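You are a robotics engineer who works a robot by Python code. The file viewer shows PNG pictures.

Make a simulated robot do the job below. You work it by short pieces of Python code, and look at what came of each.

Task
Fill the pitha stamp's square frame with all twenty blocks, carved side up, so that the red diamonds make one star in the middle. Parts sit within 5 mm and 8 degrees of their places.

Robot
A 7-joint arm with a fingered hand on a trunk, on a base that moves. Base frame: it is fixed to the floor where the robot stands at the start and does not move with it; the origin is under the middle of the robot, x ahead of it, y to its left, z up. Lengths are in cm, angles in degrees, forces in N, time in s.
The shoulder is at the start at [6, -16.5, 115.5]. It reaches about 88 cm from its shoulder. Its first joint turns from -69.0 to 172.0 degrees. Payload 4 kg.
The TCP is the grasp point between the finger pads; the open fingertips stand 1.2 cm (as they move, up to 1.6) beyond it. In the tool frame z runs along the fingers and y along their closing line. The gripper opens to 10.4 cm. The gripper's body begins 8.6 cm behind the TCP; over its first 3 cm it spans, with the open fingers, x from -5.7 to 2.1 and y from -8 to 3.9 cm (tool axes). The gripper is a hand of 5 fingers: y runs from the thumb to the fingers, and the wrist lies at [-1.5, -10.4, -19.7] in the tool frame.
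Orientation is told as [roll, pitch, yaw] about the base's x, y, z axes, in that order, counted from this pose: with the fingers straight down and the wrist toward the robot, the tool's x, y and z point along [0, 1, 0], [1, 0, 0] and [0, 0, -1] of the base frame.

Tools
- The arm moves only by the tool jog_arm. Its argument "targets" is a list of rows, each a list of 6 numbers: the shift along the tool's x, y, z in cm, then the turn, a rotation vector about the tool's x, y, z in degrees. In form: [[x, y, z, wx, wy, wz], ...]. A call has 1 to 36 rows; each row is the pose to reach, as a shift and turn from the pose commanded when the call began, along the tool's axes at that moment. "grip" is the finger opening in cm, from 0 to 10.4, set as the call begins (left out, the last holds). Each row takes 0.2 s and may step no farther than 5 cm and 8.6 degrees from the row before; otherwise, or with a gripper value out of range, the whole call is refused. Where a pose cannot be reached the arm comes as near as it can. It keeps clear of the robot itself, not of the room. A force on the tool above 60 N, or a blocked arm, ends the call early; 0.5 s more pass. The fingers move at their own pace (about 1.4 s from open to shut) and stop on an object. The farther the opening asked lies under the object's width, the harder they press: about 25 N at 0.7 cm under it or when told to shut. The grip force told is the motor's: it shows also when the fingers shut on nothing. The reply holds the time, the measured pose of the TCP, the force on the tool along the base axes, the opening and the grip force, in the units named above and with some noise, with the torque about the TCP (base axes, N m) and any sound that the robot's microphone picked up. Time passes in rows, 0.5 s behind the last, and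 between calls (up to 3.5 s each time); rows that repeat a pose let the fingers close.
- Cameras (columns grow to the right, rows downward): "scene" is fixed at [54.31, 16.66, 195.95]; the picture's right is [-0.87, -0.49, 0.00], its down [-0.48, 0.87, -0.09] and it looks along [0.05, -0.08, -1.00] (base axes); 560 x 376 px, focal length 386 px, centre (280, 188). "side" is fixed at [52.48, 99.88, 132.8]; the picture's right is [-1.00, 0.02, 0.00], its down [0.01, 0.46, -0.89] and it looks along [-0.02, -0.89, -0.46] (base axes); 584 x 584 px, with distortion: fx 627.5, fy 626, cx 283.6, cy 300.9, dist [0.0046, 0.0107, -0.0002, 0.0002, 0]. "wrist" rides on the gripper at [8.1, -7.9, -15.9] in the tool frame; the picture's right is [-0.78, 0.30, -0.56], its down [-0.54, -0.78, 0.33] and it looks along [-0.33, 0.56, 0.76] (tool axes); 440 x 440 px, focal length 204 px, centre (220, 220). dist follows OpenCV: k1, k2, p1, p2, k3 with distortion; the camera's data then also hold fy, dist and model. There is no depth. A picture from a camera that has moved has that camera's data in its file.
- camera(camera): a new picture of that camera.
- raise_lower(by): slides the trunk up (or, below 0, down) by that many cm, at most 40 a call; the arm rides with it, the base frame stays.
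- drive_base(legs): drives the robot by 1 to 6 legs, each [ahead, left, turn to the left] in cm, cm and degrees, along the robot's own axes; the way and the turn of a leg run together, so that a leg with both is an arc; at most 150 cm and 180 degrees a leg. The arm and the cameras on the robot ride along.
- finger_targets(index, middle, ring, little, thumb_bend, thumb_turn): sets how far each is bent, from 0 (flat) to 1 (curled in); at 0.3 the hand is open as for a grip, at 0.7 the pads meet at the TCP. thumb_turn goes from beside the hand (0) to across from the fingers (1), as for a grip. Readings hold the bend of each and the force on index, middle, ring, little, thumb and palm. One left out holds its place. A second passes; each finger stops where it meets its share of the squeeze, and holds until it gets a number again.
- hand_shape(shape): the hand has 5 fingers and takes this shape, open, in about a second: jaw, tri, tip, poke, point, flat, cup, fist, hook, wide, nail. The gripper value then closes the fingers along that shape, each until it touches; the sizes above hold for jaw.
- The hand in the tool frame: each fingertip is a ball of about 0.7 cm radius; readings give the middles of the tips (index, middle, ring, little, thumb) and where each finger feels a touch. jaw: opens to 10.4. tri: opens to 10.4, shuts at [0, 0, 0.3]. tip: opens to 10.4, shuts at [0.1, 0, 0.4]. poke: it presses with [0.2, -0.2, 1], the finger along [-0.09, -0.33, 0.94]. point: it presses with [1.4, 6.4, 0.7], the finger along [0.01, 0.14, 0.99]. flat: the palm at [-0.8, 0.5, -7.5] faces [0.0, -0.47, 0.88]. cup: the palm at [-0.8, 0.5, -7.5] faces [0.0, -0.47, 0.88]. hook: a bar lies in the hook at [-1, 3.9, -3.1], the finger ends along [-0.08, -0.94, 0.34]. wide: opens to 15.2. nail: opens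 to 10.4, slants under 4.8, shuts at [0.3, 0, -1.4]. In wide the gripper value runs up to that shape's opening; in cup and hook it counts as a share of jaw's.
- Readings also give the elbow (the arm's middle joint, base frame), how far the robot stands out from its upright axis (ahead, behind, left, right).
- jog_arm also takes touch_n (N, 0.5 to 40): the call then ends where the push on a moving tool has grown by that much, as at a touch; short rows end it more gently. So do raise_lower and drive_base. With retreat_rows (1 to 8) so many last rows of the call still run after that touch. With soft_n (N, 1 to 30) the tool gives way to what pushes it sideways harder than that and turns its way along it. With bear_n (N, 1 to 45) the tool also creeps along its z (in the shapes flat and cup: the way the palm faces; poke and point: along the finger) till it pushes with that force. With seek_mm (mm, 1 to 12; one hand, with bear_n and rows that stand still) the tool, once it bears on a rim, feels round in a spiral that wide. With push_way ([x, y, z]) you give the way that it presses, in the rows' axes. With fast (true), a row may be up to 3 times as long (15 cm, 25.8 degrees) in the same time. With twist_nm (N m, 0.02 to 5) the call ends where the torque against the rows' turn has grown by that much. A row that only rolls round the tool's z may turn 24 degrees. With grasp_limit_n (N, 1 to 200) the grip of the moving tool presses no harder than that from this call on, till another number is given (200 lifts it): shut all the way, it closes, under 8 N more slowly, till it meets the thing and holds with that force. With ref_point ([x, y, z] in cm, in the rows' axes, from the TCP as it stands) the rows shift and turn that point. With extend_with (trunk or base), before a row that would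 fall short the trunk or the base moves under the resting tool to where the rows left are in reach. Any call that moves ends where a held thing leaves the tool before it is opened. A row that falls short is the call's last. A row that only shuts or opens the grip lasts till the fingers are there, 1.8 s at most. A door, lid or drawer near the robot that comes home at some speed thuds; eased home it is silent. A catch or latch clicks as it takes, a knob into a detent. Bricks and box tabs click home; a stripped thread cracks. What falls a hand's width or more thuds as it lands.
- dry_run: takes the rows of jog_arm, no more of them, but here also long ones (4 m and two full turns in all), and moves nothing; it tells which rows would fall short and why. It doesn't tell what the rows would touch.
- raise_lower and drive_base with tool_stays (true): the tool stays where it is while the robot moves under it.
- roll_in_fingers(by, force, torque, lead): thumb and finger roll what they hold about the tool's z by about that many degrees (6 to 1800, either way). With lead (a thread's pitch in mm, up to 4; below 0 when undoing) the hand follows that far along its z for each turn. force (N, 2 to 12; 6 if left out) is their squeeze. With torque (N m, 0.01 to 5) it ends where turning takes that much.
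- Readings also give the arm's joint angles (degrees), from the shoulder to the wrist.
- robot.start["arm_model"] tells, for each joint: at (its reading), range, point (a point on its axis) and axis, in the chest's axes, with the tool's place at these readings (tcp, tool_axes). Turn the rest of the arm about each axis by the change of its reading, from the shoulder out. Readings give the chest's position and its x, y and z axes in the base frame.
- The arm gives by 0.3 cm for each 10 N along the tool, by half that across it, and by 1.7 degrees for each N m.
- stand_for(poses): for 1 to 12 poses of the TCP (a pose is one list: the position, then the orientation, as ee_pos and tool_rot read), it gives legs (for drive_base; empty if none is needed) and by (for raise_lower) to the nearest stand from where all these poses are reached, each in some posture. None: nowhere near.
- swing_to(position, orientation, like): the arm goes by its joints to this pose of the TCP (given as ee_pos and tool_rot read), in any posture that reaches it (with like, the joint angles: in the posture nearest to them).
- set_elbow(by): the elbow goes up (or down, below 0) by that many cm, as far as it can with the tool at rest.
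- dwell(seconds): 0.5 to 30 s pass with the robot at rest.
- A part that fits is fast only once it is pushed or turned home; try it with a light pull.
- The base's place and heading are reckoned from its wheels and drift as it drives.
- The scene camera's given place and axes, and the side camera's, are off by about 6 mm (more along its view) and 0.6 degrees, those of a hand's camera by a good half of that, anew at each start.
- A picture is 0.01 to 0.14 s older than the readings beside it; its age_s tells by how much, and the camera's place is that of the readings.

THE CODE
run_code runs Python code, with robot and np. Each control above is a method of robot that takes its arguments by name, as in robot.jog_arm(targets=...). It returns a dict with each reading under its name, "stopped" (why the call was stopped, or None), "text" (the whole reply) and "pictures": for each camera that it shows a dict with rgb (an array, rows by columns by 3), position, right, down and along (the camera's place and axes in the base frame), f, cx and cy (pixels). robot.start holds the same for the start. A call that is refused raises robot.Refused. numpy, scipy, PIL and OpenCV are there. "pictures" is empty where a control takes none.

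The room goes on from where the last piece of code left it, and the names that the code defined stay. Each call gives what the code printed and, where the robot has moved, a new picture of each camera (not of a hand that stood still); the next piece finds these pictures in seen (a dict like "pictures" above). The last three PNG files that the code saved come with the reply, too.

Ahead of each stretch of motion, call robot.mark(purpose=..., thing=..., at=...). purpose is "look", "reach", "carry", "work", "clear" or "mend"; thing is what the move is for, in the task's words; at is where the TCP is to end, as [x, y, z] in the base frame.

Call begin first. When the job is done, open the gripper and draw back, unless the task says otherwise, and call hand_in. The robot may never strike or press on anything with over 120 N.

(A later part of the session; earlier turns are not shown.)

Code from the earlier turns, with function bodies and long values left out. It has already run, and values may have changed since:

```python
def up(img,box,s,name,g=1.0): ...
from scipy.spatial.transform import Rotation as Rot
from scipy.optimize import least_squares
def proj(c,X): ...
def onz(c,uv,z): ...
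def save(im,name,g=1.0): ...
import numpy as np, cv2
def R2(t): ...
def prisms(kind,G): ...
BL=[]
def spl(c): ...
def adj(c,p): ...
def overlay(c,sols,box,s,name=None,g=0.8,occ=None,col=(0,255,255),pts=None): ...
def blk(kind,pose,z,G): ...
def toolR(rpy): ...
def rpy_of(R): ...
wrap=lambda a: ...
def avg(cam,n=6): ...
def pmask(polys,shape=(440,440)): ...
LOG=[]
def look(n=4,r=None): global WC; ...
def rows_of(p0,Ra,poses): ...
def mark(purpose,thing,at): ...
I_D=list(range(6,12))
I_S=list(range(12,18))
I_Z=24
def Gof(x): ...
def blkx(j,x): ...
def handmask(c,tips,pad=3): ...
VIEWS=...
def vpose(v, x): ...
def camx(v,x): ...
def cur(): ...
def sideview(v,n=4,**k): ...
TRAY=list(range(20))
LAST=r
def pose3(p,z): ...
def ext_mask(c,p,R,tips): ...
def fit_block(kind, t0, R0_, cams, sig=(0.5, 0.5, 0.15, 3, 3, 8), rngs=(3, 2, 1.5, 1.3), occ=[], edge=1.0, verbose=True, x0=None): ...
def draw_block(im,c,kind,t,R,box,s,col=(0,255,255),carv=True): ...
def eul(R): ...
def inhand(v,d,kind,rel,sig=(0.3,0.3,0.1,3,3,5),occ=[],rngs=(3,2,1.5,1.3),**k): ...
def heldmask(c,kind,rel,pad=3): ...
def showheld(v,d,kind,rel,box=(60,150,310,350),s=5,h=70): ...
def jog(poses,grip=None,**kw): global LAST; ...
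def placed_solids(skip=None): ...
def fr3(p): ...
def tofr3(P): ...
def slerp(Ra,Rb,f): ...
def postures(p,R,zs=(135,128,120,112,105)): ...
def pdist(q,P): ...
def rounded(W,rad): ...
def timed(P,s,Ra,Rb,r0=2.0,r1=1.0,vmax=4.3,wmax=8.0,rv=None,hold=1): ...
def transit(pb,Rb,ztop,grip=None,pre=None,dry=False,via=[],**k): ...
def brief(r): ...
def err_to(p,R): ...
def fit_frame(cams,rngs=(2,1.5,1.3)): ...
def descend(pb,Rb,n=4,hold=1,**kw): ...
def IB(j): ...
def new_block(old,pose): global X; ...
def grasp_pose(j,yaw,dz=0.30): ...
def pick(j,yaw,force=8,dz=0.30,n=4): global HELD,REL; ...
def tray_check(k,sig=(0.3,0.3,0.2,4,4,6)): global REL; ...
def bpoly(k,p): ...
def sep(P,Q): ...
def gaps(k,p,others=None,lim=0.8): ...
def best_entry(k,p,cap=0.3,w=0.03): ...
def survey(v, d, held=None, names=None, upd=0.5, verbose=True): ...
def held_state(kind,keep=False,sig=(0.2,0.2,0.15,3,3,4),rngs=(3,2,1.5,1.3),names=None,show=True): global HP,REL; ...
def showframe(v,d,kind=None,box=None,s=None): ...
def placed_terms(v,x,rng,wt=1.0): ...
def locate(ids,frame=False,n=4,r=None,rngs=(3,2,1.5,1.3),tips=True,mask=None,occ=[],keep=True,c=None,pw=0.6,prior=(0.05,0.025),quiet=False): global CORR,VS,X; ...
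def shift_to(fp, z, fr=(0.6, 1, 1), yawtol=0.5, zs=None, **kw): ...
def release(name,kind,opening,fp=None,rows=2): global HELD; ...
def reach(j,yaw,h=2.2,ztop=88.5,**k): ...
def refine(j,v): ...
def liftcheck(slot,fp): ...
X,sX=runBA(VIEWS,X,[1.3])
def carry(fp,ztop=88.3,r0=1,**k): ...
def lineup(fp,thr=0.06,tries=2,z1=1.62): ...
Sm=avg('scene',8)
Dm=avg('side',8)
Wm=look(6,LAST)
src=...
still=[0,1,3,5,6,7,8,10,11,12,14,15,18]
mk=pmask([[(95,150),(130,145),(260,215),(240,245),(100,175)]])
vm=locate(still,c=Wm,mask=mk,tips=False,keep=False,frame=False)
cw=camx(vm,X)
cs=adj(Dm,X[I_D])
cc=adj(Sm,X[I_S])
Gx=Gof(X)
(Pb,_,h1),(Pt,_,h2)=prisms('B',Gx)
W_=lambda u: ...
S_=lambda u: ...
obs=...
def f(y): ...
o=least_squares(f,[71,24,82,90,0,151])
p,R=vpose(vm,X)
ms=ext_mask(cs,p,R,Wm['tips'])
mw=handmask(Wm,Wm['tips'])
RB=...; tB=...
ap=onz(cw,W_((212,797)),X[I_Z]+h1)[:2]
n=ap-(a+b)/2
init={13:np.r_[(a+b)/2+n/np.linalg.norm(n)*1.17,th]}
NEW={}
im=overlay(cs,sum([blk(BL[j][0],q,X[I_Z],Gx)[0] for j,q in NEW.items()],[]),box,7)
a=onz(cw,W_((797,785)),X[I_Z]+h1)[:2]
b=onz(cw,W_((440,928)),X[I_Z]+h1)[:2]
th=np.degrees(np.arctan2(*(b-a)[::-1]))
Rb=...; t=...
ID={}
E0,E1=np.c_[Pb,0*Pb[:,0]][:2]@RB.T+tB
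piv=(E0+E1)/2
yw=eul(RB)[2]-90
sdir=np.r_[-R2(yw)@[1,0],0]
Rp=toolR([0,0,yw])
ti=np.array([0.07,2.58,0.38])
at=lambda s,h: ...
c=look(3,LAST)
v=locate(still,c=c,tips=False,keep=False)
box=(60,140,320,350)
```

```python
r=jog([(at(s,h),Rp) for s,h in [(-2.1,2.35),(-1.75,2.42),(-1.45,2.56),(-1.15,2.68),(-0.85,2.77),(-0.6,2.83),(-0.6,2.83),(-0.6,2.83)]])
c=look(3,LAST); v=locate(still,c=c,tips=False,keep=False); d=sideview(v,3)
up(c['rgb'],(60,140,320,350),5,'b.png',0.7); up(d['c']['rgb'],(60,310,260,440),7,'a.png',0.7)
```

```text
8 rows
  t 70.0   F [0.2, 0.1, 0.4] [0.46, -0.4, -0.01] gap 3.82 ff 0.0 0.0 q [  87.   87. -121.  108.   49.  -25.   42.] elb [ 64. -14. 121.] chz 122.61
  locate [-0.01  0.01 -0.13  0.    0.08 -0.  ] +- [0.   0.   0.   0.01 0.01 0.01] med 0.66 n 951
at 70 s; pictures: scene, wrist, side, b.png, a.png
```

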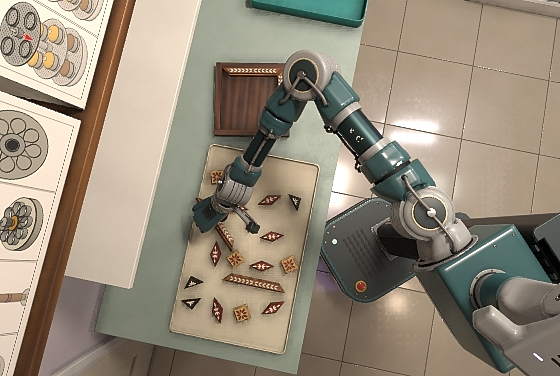

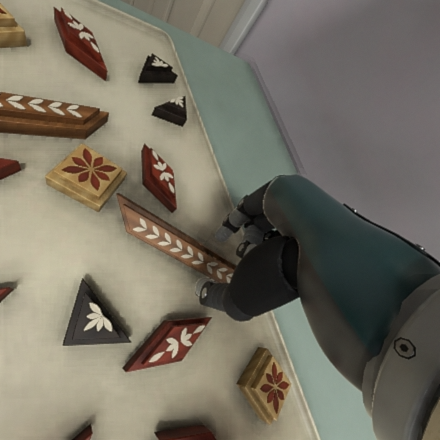

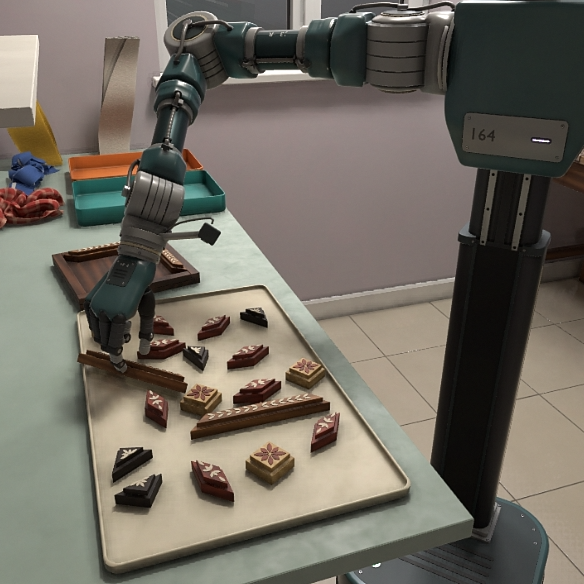

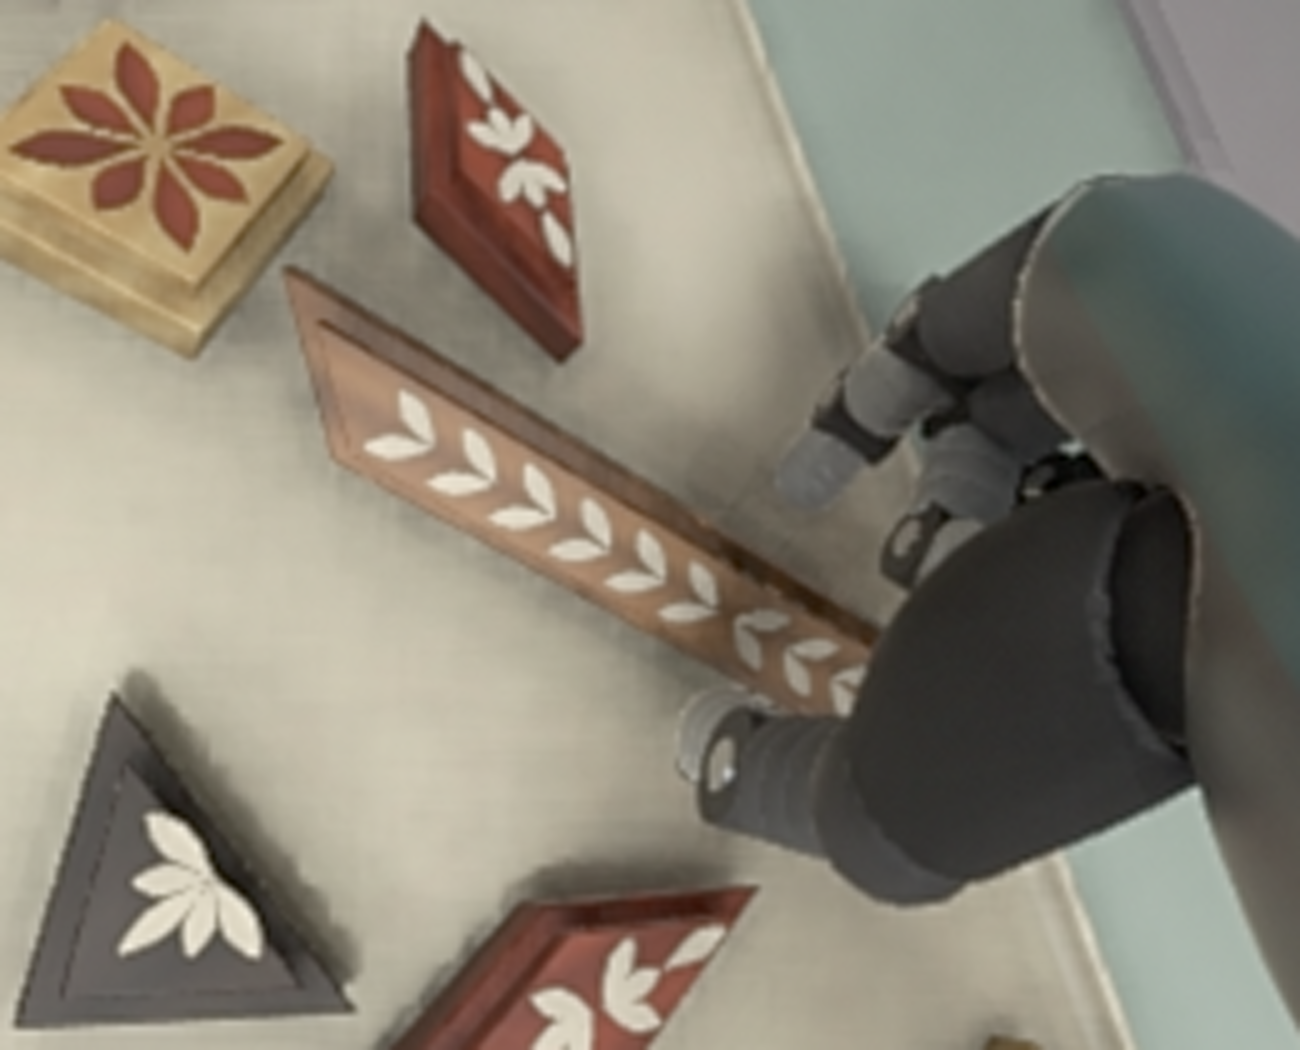

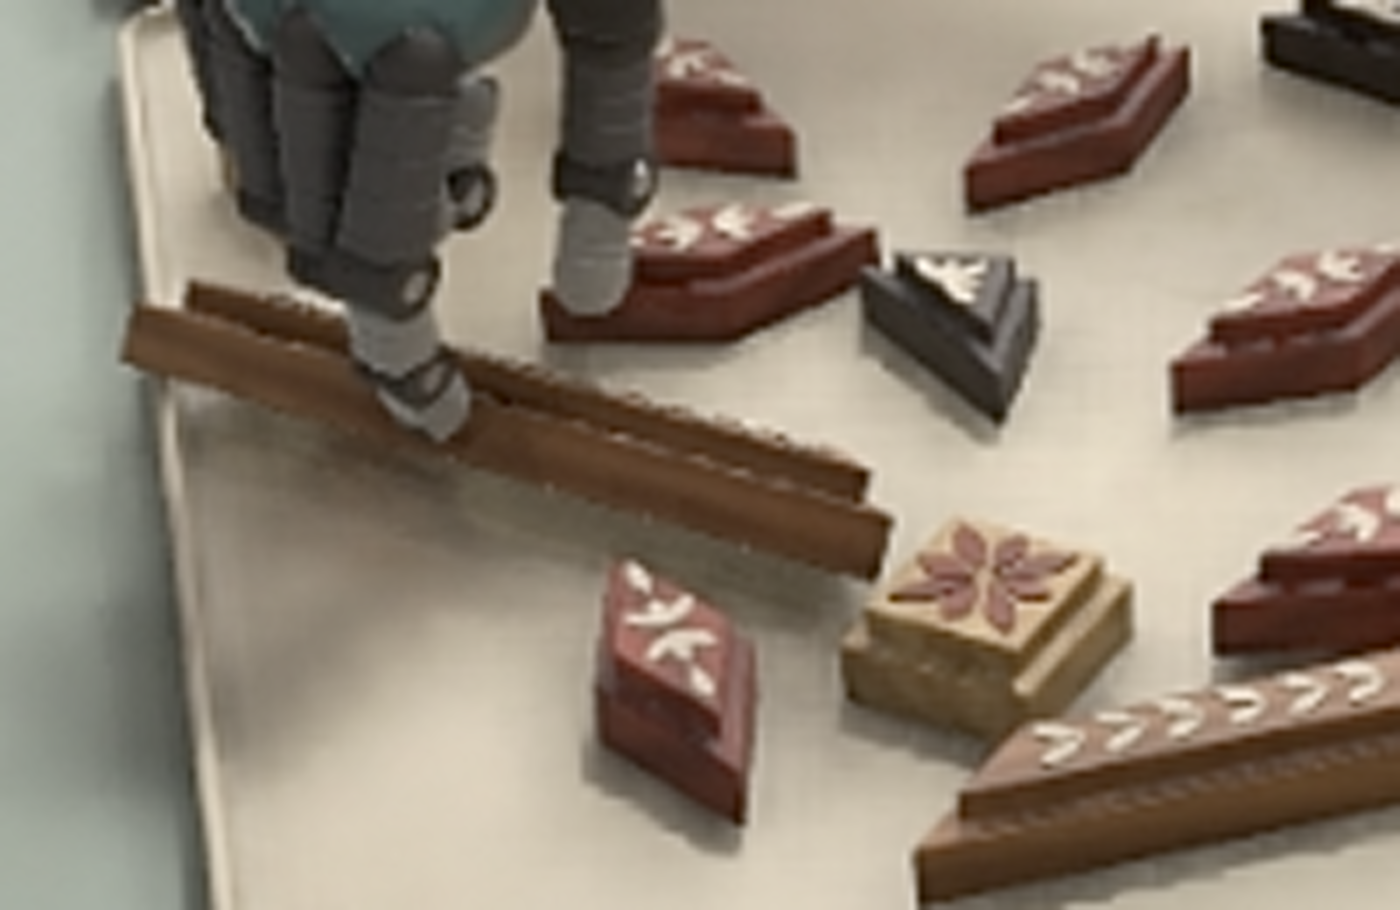

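```python
c=look(4,LAST); v=locate(still,c=c,tips=False,keep=False); d=sideview(v,4); cw=camx(v,X); cs=camx(d,X)
W_=lambda u:np.array(u)/5+(60,140); S_=lambda u:np.array(u)/7+(60,310)
obs=[(cs,np.r_[Pb[0],0],S_((120,360))),(cs,np.r_[Pb[0],h1],S_((137,304))),(cs,np.r_[Pb[1],0],S_((876,580))),(cs,np.r_[Pb[1],h1],S_((893,518))),(cs,np.r_[Pt[1],h2],S_((870,468))),(cs,np.r_[Pt[0],h2],S_((190,284))),
(cw,np.r_[Pb[1],h1],W_((284,266))),(cw,np.r_[Pb[2],h1],W_((332,460))),(cw,np.r_[Pt[1],h2],W_((318,322)))]
o=least_squares(f,[72.5,24,81.3,-15,2,154]); print(o.x,o.fun)
p,R=vpose(v,X); ms=ext_mask(cs,p,R,c['tips'])
tB,RB=fit_block('B',o.x[:3],Rot.from_euler('xyz',o.x[3:],degrees=True).as_matrix(),[(cw,v['mask'],1),(cs,ms,1)],sig=(1,1,1,10,10,10),rngs=(3,2,1.5,1.3,1.3))
print(tB,eul(RB)); print(np.c_[Pb,0*Pb[:,0]]@RB.T+tB-[0,0,X[I_Z]]); print('COM',tB+RB@[0,-0.03,0.92])
box=(60,140,320,350); save(draw_block(overlay(cw,None,box,5),cw,'B',tB,RB,box,5),'b.png')
box=(60,310,260,440); save(draw_block(overlay(cs,None,box,7),cs,'B',tB,RB,box,7),'a.png')
print(R.T@(tB+RB@[0,0,h2]-p))
```

```text
locate [-0.01  0.02 -0.13 -0.    0.08 -0.  ] +- [0.   0.   0.   0.01 0.01 0.01] med 0.65 n 947
[ 72.48  23.63  81.15 -33.36  -0.46 153.56] [ 0.16  0.43 -0.11  0.    0.17  0.09 -0.03 -0.21  0.23  0.18  0.15 -0.43 -0.    0.03  0.43 -0.01 -0.1  -0.02]
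 fit B [ 0.01 -0.04 -0.02  1.61  0.2   0.47] +- [0.   0.   0.01 0.17 0.05 0.04] [(268, 0.5), (288, 0.38), (158, 0.48), (17, 0.88)]
[72.47 23.62 81.13] [-31.75  -0.04 153.84]
[[81.38 20.34  1.09]
 [64.42 28.67  1.11]
 [65.62 25.89 -0.11]
 [78.45 19.6  -0.12]]
COM [72.27 23.21 81.93]
[ 0.26 -0.39  1.34]
at 70 s; pictures: b.png, a.png
```

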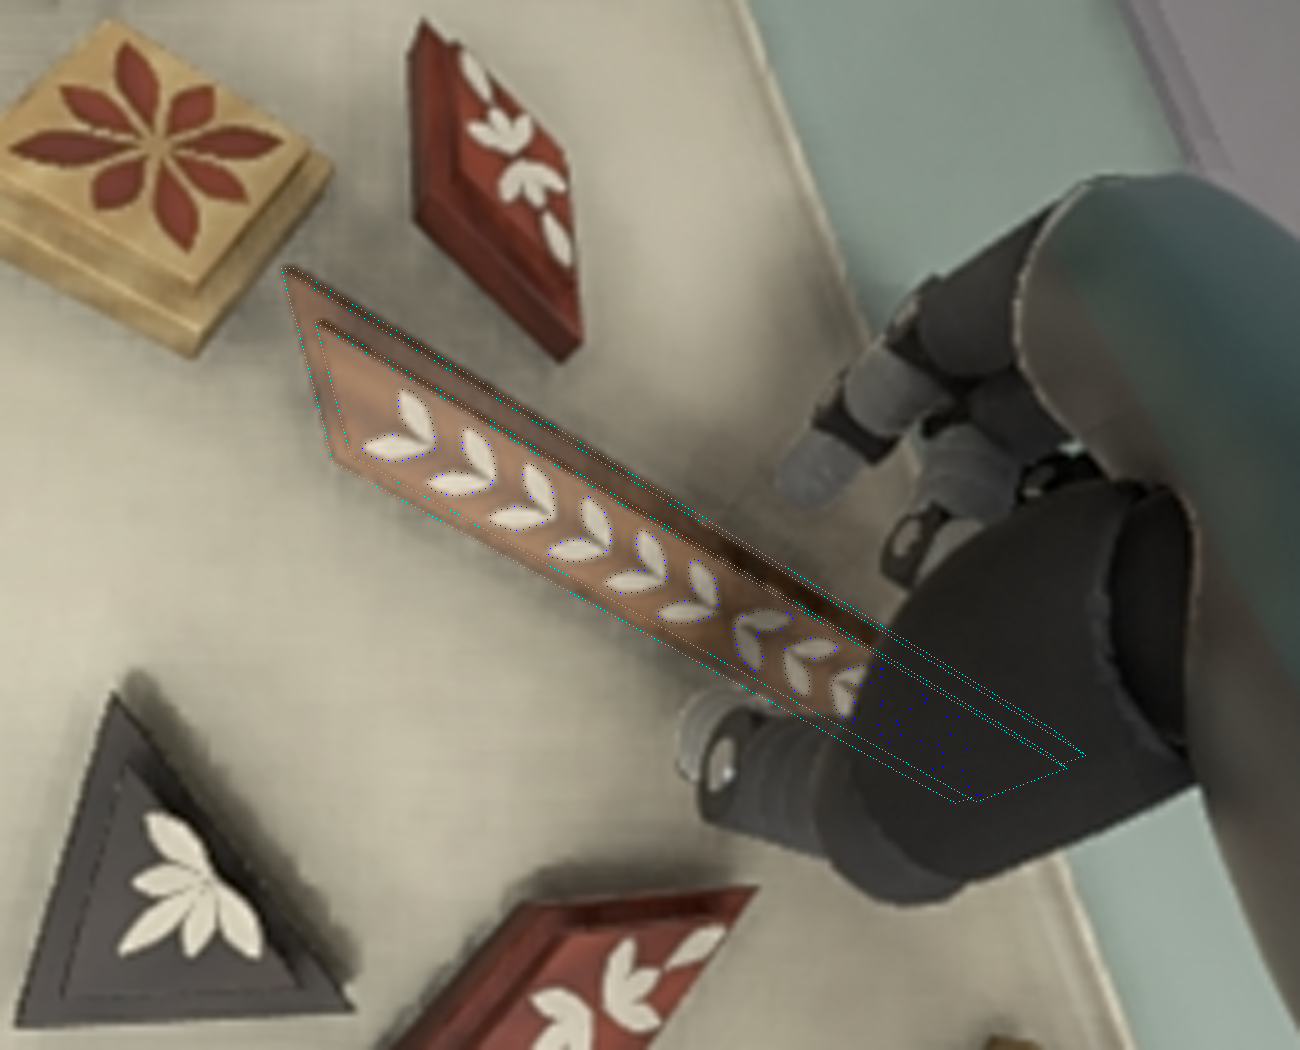

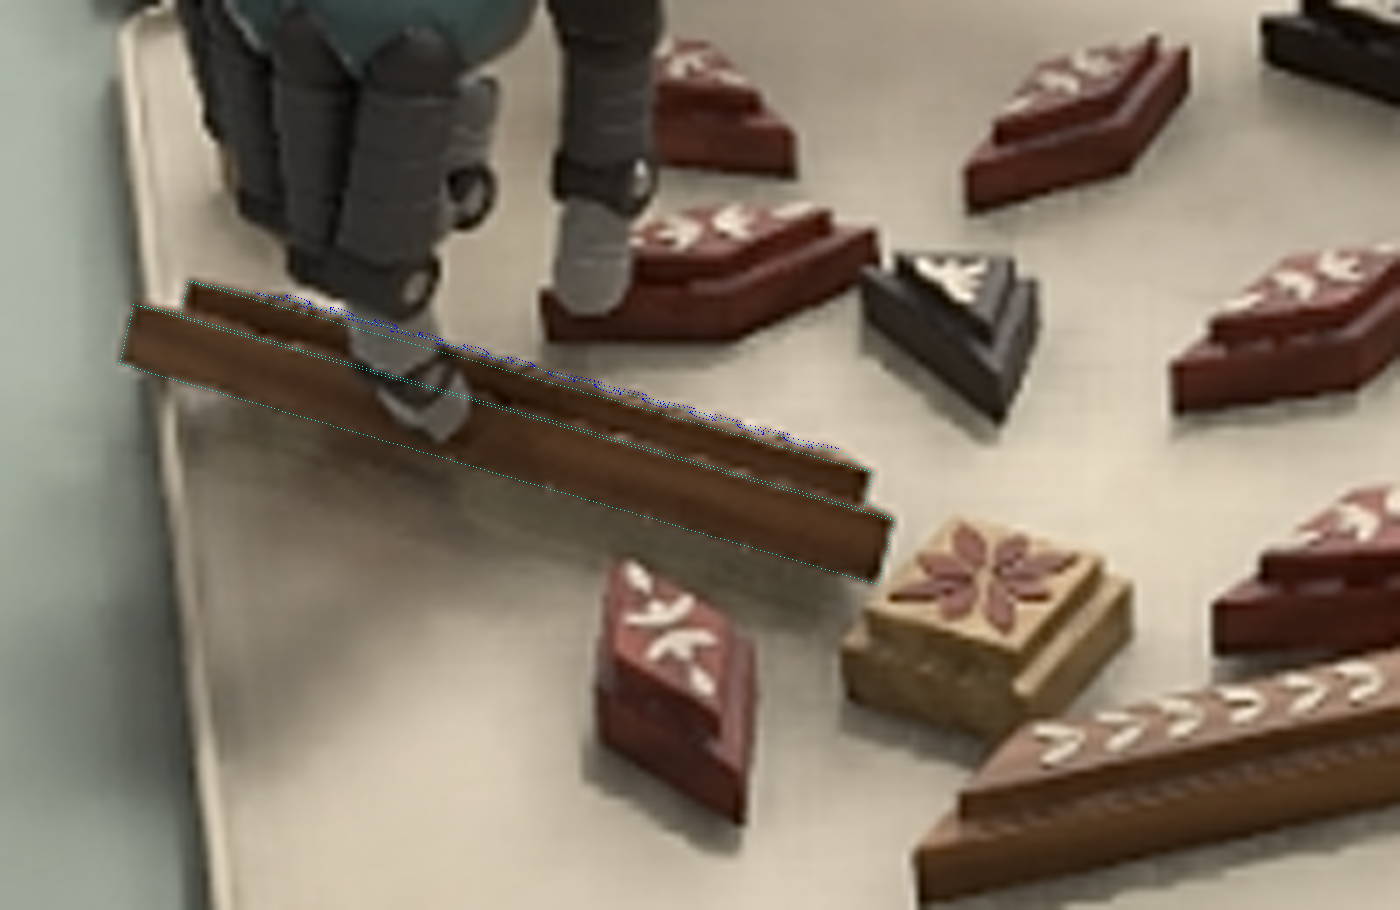

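```python
Rrel=toolR([0,-2.5,-90]); Rg=RB@Rrel; pg=tB+RB@[0,0,h2]-Rg@[0.05,-0.05,0.30]; print(pg,rpy_of(Rg))
p0,Ra=cur(); fs_=[0.08,0.26,0.47,0.68,0.87,1,1]
poses=[(p0+(pg-p0)*f_,slerp(Ra,Rg,f_)) for f_ in fs_]
print(robot.dry_run(targets=rows_of(p0,Ra,poses))['text'])
mark('mend','border strip',pg)
r=jog(poses,grip=2.8)
c=look(4,LAST); v=locate(still,c=c,tips=False,keep=False); d=sideview(v,3); e=err_to(pg,Rg); p,R=vpose(v,X)
REL=inhand(v,d,'B',(R.T@(tB-p),R.T@RB),sig=(0.2,0.2,0.2,2,2,2)); showheld(v,d,'B',REL,box=(90,180,290,330),s=6,h=60)
```

```text
[71.99 22.54 83.12] [  0.04 -34.25  63.82]
every row is in reach
fingertips at the last pose, as now bent (base frame): [[73.0, 24.7, 84.2], [71.4, 19.5, 86.8], [72.6, 18.2, 87.3], [73.4, 17.3, 87.8], [71.1, 20.7, 81.3]]
7 rows
  t 72.0   F [-0.6, -0.4, 0.0]  gap 2.79 ff 0.0 0.1 q [  69.   86. -127.  106.  -73.  -42.  155.] elb [ 64. -14. 120.] chz 122.61
  locate [ 0.05 -0.04  0.09 -0.    0.11  0.01] +- [0.   0.   0.   0.01 0.01 0.01] med 0.63 n 823
  error in tool axes [ 0.1  -0.01  0.08] [-0.15  0.09 -0.38]
 fit B [ 0.01 -0.05 -0.   -1.16 -0.01 -0.07] +- [0.   0.   0.01 0.13 0.05 0.04] [(202, 0.52), (281, 0.39), (164, 0.38), (11, 0.41)]
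 block at [72.5  23.7  81.17] [-32.91  -0.08 153.79]  top centre in tool [-0.04  0.01  0.23]
at 72 s; pictures: scene, wrist, side, b.png, c.png
```

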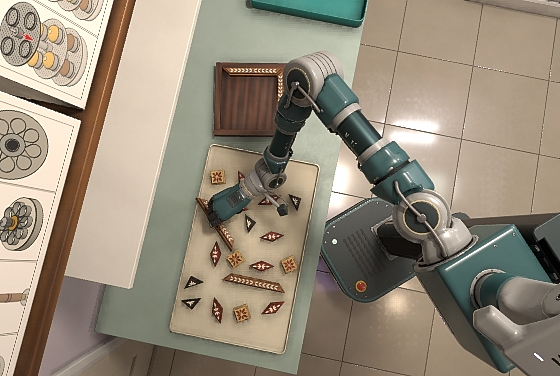

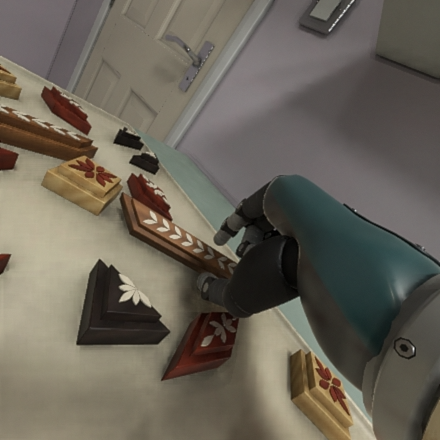

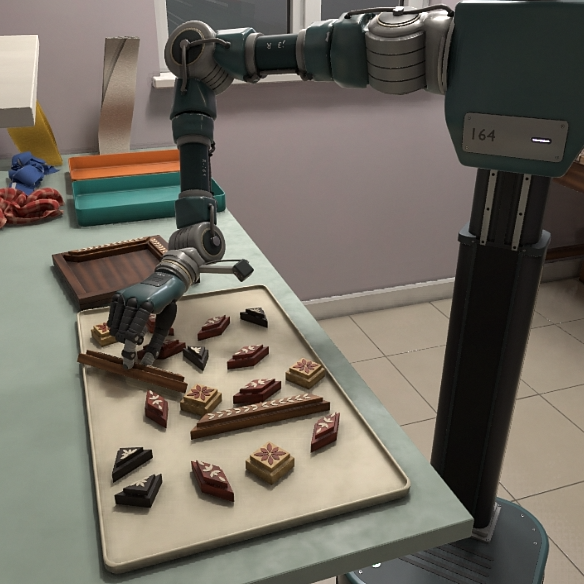

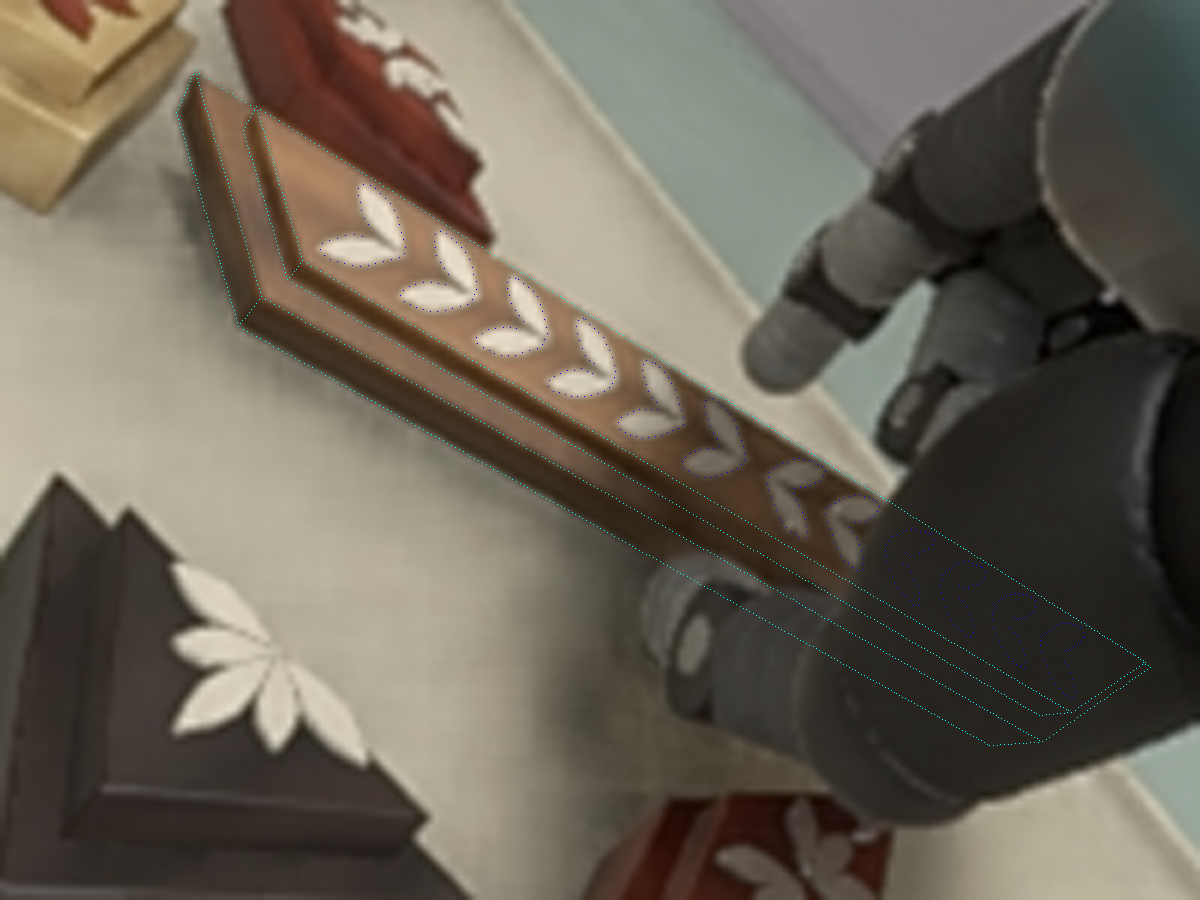

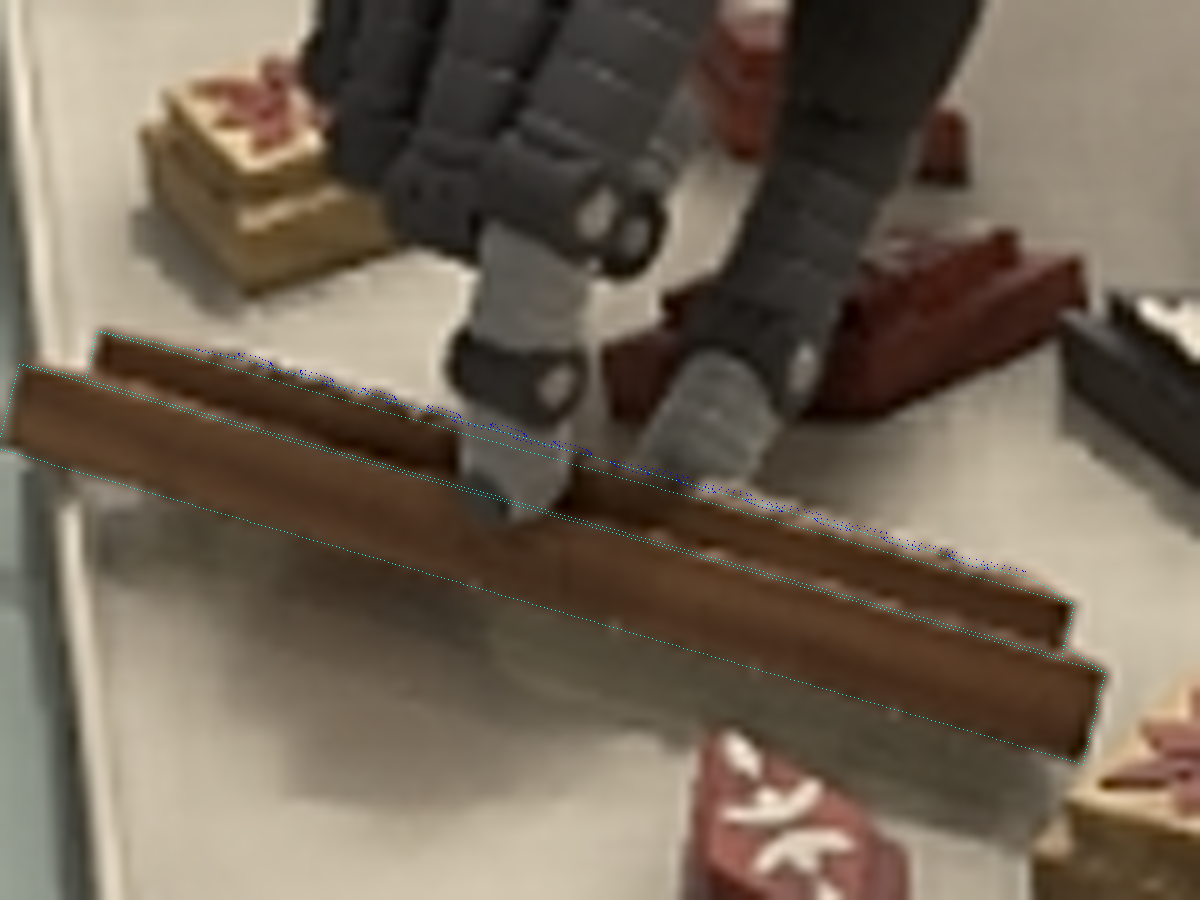

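```python
def topc(rel): return rel[0]+rel[1]@[0,0,X[23]]
def tipsinfo(): print('   tips',LAST['fingertips'][0],LAST['fingertips'][4],'bend',LAST['bend'][0],LAST['bend'][4],'gf',LAST['grip_force'])
p0,Ra=cur(); dlt=topc(REL)-[0.05,-0.06,0.31]; REL=(REL[0]-dlt,REL[1])
r=jog([(p0+Ra@dlt,Ra)]*9,grip=0,grasp_limit_n=4); tipsinfo()
HELD=19
v,d=tray_check('B')
```

```text
9 rows
  t 73.9   F [0.6, -0.1, 1.1] [-0.18, -0.19, 0.67] gap 1.52 ff 3.0 2.6 q [  69.   86. -127.  106.  -72.  -42.  154.] elb [ 64. -14. 120.] chz 122.71
   ['touch: [[0.11, 0.65, 0.41], -, -, -, [-0.01, -0.89, 0.41]]']
   tips [0.07, 1.2, 0.31] [0.07, -1.57, 0.38] bend 0.66 0.64 gf 4.0
  locate [ 0.01  0.02  0.12 -0.01  0.1   0.04] +- [0.   0.   0.   0.01 0.01 0.01] med 0.65 n 1475
 fit B [-0.04  0.07  0.   -0.9  -0.    0.05] +- [0.   0.   0.01 0.12 0.05 0.04] [(229, 0.38), (234, 0.37), (167, 0.44), (7, 0.92)]
 block at [72.5  23.68 81.19] [-33.77  -0.05 153.78]  top centre in tool [ 0.01 -0.13  0.3 ]
at 74 s; pictures: scene, wrist, side, b.png, c.png
```

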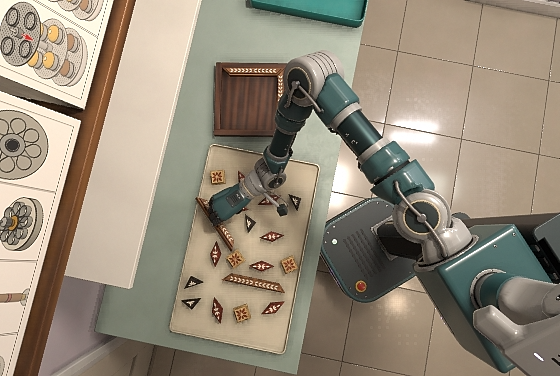

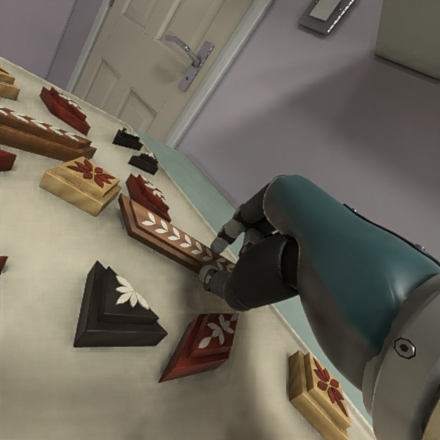

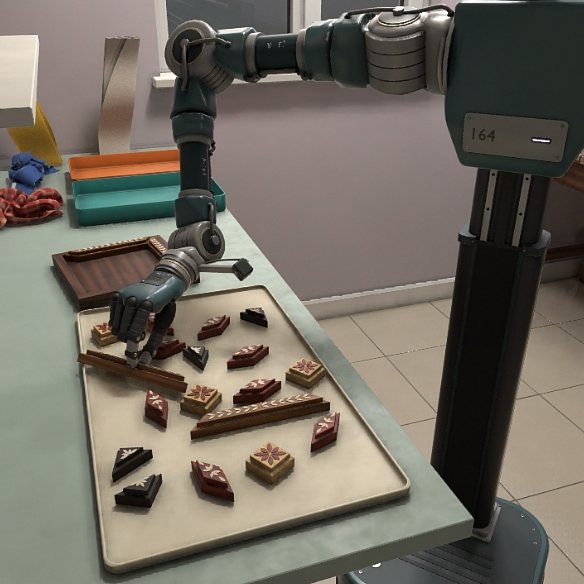

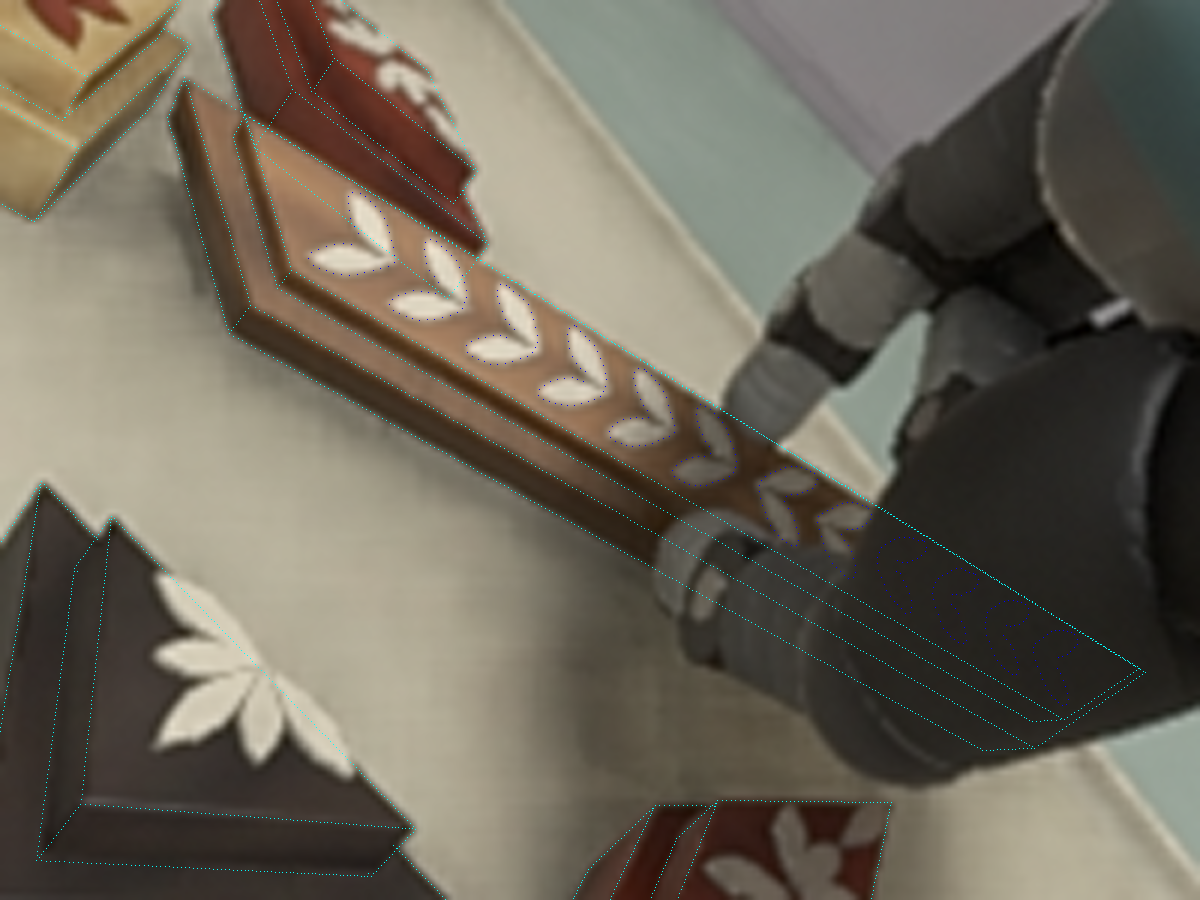

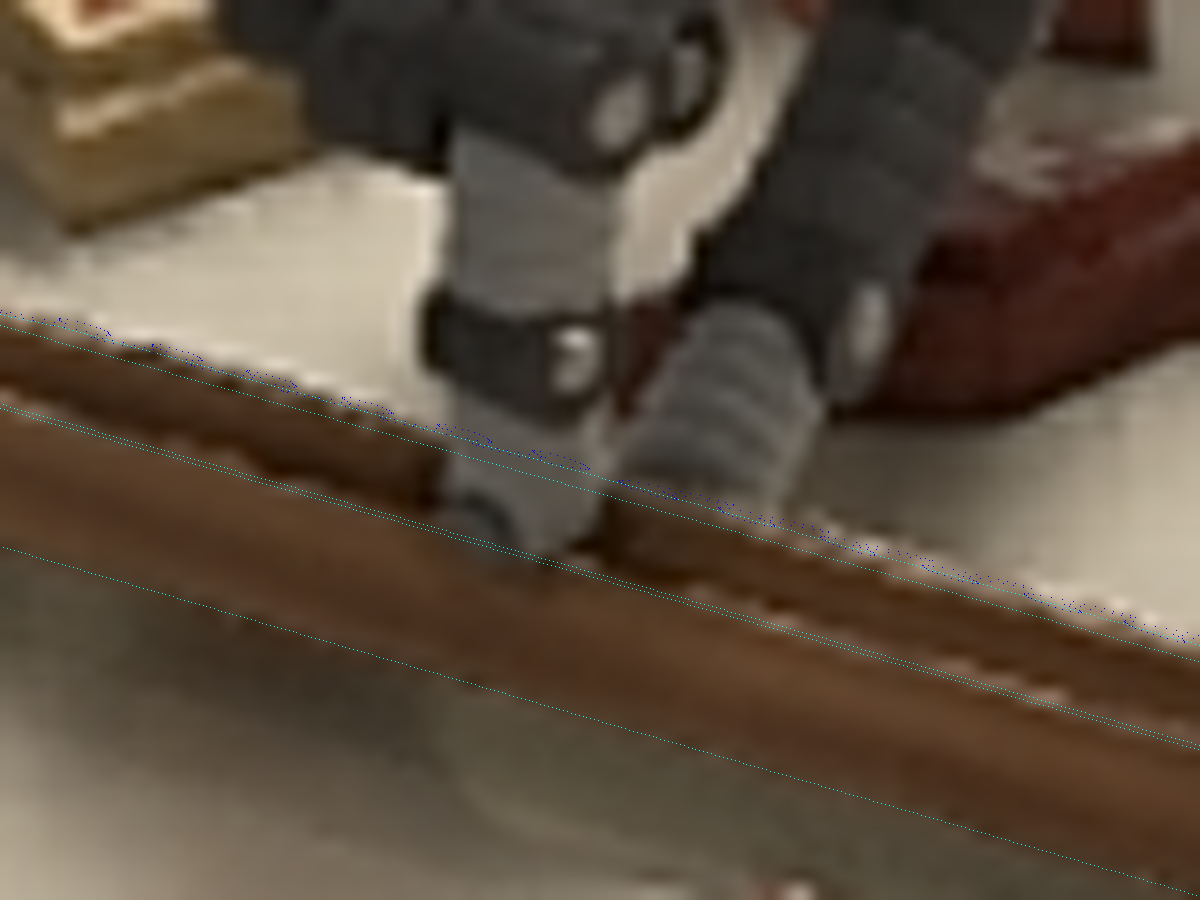

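```python
import glob
src={}
import re
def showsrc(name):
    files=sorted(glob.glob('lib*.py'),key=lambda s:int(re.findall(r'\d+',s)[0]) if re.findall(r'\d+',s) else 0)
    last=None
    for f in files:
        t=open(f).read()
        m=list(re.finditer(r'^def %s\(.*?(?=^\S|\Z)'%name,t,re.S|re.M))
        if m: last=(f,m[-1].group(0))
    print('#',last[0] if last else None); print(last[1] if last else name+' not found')
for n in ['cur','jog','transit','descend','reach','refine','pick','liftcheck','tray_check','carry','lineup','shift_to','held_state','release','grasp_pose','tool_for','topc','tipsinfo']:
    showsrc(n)
```

```text
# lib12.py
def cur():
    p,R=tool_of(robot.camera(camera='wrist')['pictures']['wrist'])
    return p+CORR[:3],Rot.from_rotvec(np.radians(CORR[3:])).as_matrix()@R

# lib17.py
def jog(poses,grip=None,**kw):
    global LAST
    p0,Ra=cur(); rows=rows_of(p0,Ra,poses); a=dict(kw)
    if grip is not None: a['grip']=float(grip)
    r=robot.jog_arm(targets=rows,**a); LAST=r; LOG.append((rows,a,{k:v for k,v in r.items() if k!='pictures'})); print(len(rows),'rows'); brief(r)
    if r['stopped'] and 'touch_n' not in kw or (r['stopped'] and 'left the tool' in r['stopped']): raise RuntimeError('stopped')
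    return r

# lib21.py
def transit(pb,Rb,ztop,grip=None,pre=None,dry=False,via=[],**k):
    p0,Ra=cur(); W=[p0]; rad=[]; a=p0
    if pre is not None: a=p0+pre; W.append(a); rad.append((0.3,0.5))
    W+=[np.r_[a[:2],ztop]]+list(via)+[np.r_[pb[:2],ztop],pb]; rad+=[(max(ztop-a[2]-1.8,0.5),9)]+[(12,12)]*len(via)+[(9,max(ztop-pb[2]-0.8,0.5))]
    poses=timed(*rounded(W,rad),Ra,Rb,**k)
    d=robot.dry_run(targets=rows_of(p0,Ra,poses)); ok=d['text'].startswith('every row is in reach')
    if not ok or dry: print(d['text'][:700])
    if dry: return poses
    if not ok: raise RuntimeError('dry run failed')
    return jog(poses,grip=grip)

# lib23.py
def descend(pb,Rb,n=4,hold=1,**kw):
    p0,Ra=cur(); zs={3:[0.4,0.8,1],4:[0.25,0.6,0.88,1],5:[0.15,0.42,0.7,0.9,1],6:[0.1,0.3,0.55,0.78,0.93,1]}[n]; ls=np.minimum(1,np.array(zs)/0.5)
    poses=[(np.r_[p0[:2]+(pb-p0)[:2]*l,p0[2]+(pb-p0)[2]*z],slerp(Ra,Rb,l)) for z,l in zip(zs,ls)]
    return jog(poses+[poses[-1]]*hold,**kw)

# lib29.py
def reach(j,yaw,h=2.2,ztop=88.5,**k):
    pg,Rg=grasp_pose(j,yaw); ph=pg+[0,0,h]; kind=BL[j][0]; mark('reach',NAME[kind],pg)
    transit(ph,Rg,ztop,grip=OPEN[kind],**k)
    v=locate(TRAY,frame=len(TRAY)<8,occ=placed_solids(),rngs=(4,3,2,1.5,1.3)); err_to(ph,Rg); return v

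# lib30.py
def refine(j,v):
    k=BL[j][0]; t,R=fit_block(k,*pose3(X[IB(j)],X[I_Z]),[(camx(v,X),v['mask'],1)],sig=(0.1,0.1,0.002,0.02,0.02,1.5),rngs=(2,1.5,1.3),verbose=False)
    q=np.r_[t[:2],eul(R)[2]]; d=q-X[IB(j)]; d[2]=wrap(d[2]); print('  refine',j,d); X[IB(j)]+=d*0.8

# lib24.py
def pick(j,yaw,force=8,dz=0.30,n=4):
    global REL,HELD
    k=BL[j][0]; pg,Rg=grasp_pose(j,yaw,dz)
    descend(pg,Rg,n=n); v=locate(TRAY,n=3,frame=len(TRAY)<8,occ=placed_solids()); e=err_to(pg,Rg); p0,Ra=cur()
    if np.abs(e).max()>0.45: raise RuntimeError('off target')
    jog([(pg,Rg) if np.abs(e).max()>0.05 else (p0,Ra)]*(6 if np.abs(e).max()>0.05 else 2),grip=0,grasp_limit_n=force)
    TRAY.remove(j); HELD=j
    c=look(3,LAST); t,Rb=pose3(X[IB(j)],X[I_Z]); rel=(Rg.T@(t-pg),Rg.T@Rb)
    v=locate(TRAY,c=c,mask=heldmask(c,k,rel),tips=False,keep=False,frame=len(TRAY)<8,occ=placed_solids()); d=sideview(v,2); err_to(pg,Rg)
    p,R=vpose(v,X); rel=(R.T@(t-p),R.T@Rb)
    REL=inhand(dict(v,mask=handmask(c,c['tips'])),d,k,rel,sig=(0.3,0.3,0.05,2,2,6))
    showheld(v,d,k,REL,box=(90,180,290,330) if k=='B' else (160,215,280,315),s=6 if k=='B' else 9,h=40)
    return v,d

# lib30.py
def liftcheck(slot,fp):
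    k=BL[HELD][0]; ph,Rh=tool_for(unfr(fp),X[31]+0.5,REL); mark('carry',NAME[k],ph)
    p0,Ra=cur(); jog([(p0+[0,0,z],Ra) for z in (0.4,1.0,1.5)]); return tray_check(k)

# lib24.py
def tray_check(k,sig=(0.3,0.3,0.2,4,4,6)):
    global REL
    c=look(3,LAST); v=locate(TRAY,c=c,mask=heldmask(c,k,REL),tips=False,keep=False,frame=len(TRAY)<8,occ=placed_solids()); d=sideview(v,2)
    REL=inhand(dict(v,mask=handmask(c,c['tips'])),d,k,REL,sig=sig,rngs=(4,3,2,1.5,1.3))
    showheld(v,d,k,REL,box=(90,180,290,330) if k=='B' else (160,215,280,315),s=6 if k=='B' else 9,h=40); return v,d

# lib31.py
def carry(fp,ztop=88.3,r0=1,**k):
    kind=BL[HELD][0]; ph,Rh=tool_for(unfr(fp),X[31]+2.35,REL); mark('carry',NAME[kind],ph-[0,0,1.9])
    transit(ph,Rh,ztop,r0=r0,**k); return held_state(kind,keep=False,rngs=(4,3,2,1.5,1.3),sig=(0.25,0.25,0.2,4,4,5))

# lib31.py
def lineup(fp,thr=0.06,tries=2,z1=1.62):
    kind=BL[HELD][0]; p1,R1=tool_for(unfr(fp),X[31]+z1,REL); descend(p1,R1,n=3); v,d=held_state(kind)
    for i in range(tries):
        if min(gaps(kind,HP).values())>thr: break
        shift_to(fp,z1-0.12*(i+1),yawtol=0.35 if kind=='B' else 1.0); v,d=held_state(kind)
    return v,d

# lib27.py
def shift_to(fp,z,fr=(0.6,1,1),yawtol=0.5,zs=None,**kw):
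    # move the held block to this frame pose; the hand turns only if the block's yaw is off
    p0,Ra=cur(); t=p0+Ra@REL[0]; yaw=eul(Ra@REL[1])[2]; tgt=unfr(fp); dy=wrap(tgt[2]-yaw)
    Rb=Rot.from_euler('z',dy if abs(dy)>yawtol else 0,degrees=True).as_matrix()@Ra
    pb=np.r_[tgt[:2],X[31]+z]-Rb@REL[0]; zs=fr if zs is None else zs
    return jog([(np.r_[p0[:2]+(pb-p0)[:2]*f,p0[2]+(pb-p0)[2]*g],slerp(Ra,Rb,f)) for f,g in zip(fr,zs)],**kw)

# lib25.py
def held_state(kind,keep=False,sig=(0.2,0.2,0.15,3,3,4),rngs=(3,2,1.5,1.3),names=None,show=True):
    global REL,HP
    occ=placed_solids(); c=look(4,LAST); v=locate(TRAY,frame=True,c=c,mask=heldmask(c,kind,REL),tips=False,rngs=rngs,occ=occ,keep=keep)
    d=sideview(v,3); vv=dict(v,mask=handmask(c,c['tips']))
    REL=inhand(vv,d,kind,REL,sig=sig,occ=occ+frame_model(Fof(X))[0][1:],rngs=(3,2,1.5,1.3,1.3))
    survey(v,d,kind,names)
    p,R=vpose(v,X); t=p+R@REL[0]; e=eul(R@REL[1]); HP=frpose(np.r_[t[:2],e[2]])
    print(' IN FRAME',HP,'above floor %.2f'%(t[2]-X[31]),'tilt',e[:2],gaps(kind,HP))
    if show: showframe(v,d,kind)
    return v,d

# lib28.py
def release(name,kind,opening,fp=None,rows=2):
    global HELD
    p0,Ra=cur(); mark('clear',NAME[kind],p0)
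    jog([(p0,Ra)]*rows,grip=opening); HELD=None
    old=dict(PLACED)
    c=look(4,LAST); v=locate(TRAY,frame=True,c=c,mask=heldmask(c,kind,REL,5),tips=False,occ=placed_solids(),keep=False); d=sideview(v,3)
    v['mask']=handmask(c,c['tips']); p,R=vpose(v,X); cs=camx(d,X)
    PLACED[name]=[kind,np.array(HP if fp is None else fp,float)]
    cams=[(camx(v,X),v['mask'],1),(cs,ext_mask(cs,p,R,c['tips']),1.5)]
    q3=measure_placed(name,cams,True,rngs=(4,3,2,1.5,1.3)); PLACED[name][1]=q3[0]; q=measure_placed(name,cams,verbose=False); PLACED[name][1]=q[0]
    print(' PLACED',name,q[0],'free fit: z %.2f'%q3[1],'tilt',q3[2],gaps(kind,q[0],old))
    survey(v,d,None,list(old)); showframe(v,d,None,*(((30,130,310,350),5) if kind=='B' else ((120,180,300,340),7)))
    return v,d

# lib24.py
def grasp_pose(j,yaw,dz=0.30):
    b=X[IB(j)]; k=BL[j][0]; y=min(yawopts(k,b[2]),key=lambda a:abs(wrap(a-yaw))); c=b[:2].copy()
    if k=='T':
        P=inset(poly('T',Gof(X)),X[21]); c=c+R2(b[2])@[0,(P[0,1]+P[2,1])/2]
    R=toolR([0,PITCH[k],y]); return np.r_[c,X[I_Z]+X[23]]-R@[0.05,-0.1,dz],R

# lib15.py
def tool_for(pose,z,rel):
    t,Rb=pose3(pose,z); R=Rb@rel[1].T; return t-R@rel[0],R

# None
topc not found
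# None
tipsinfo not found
at 74 s; pictures: none, as the robot has not moved
```

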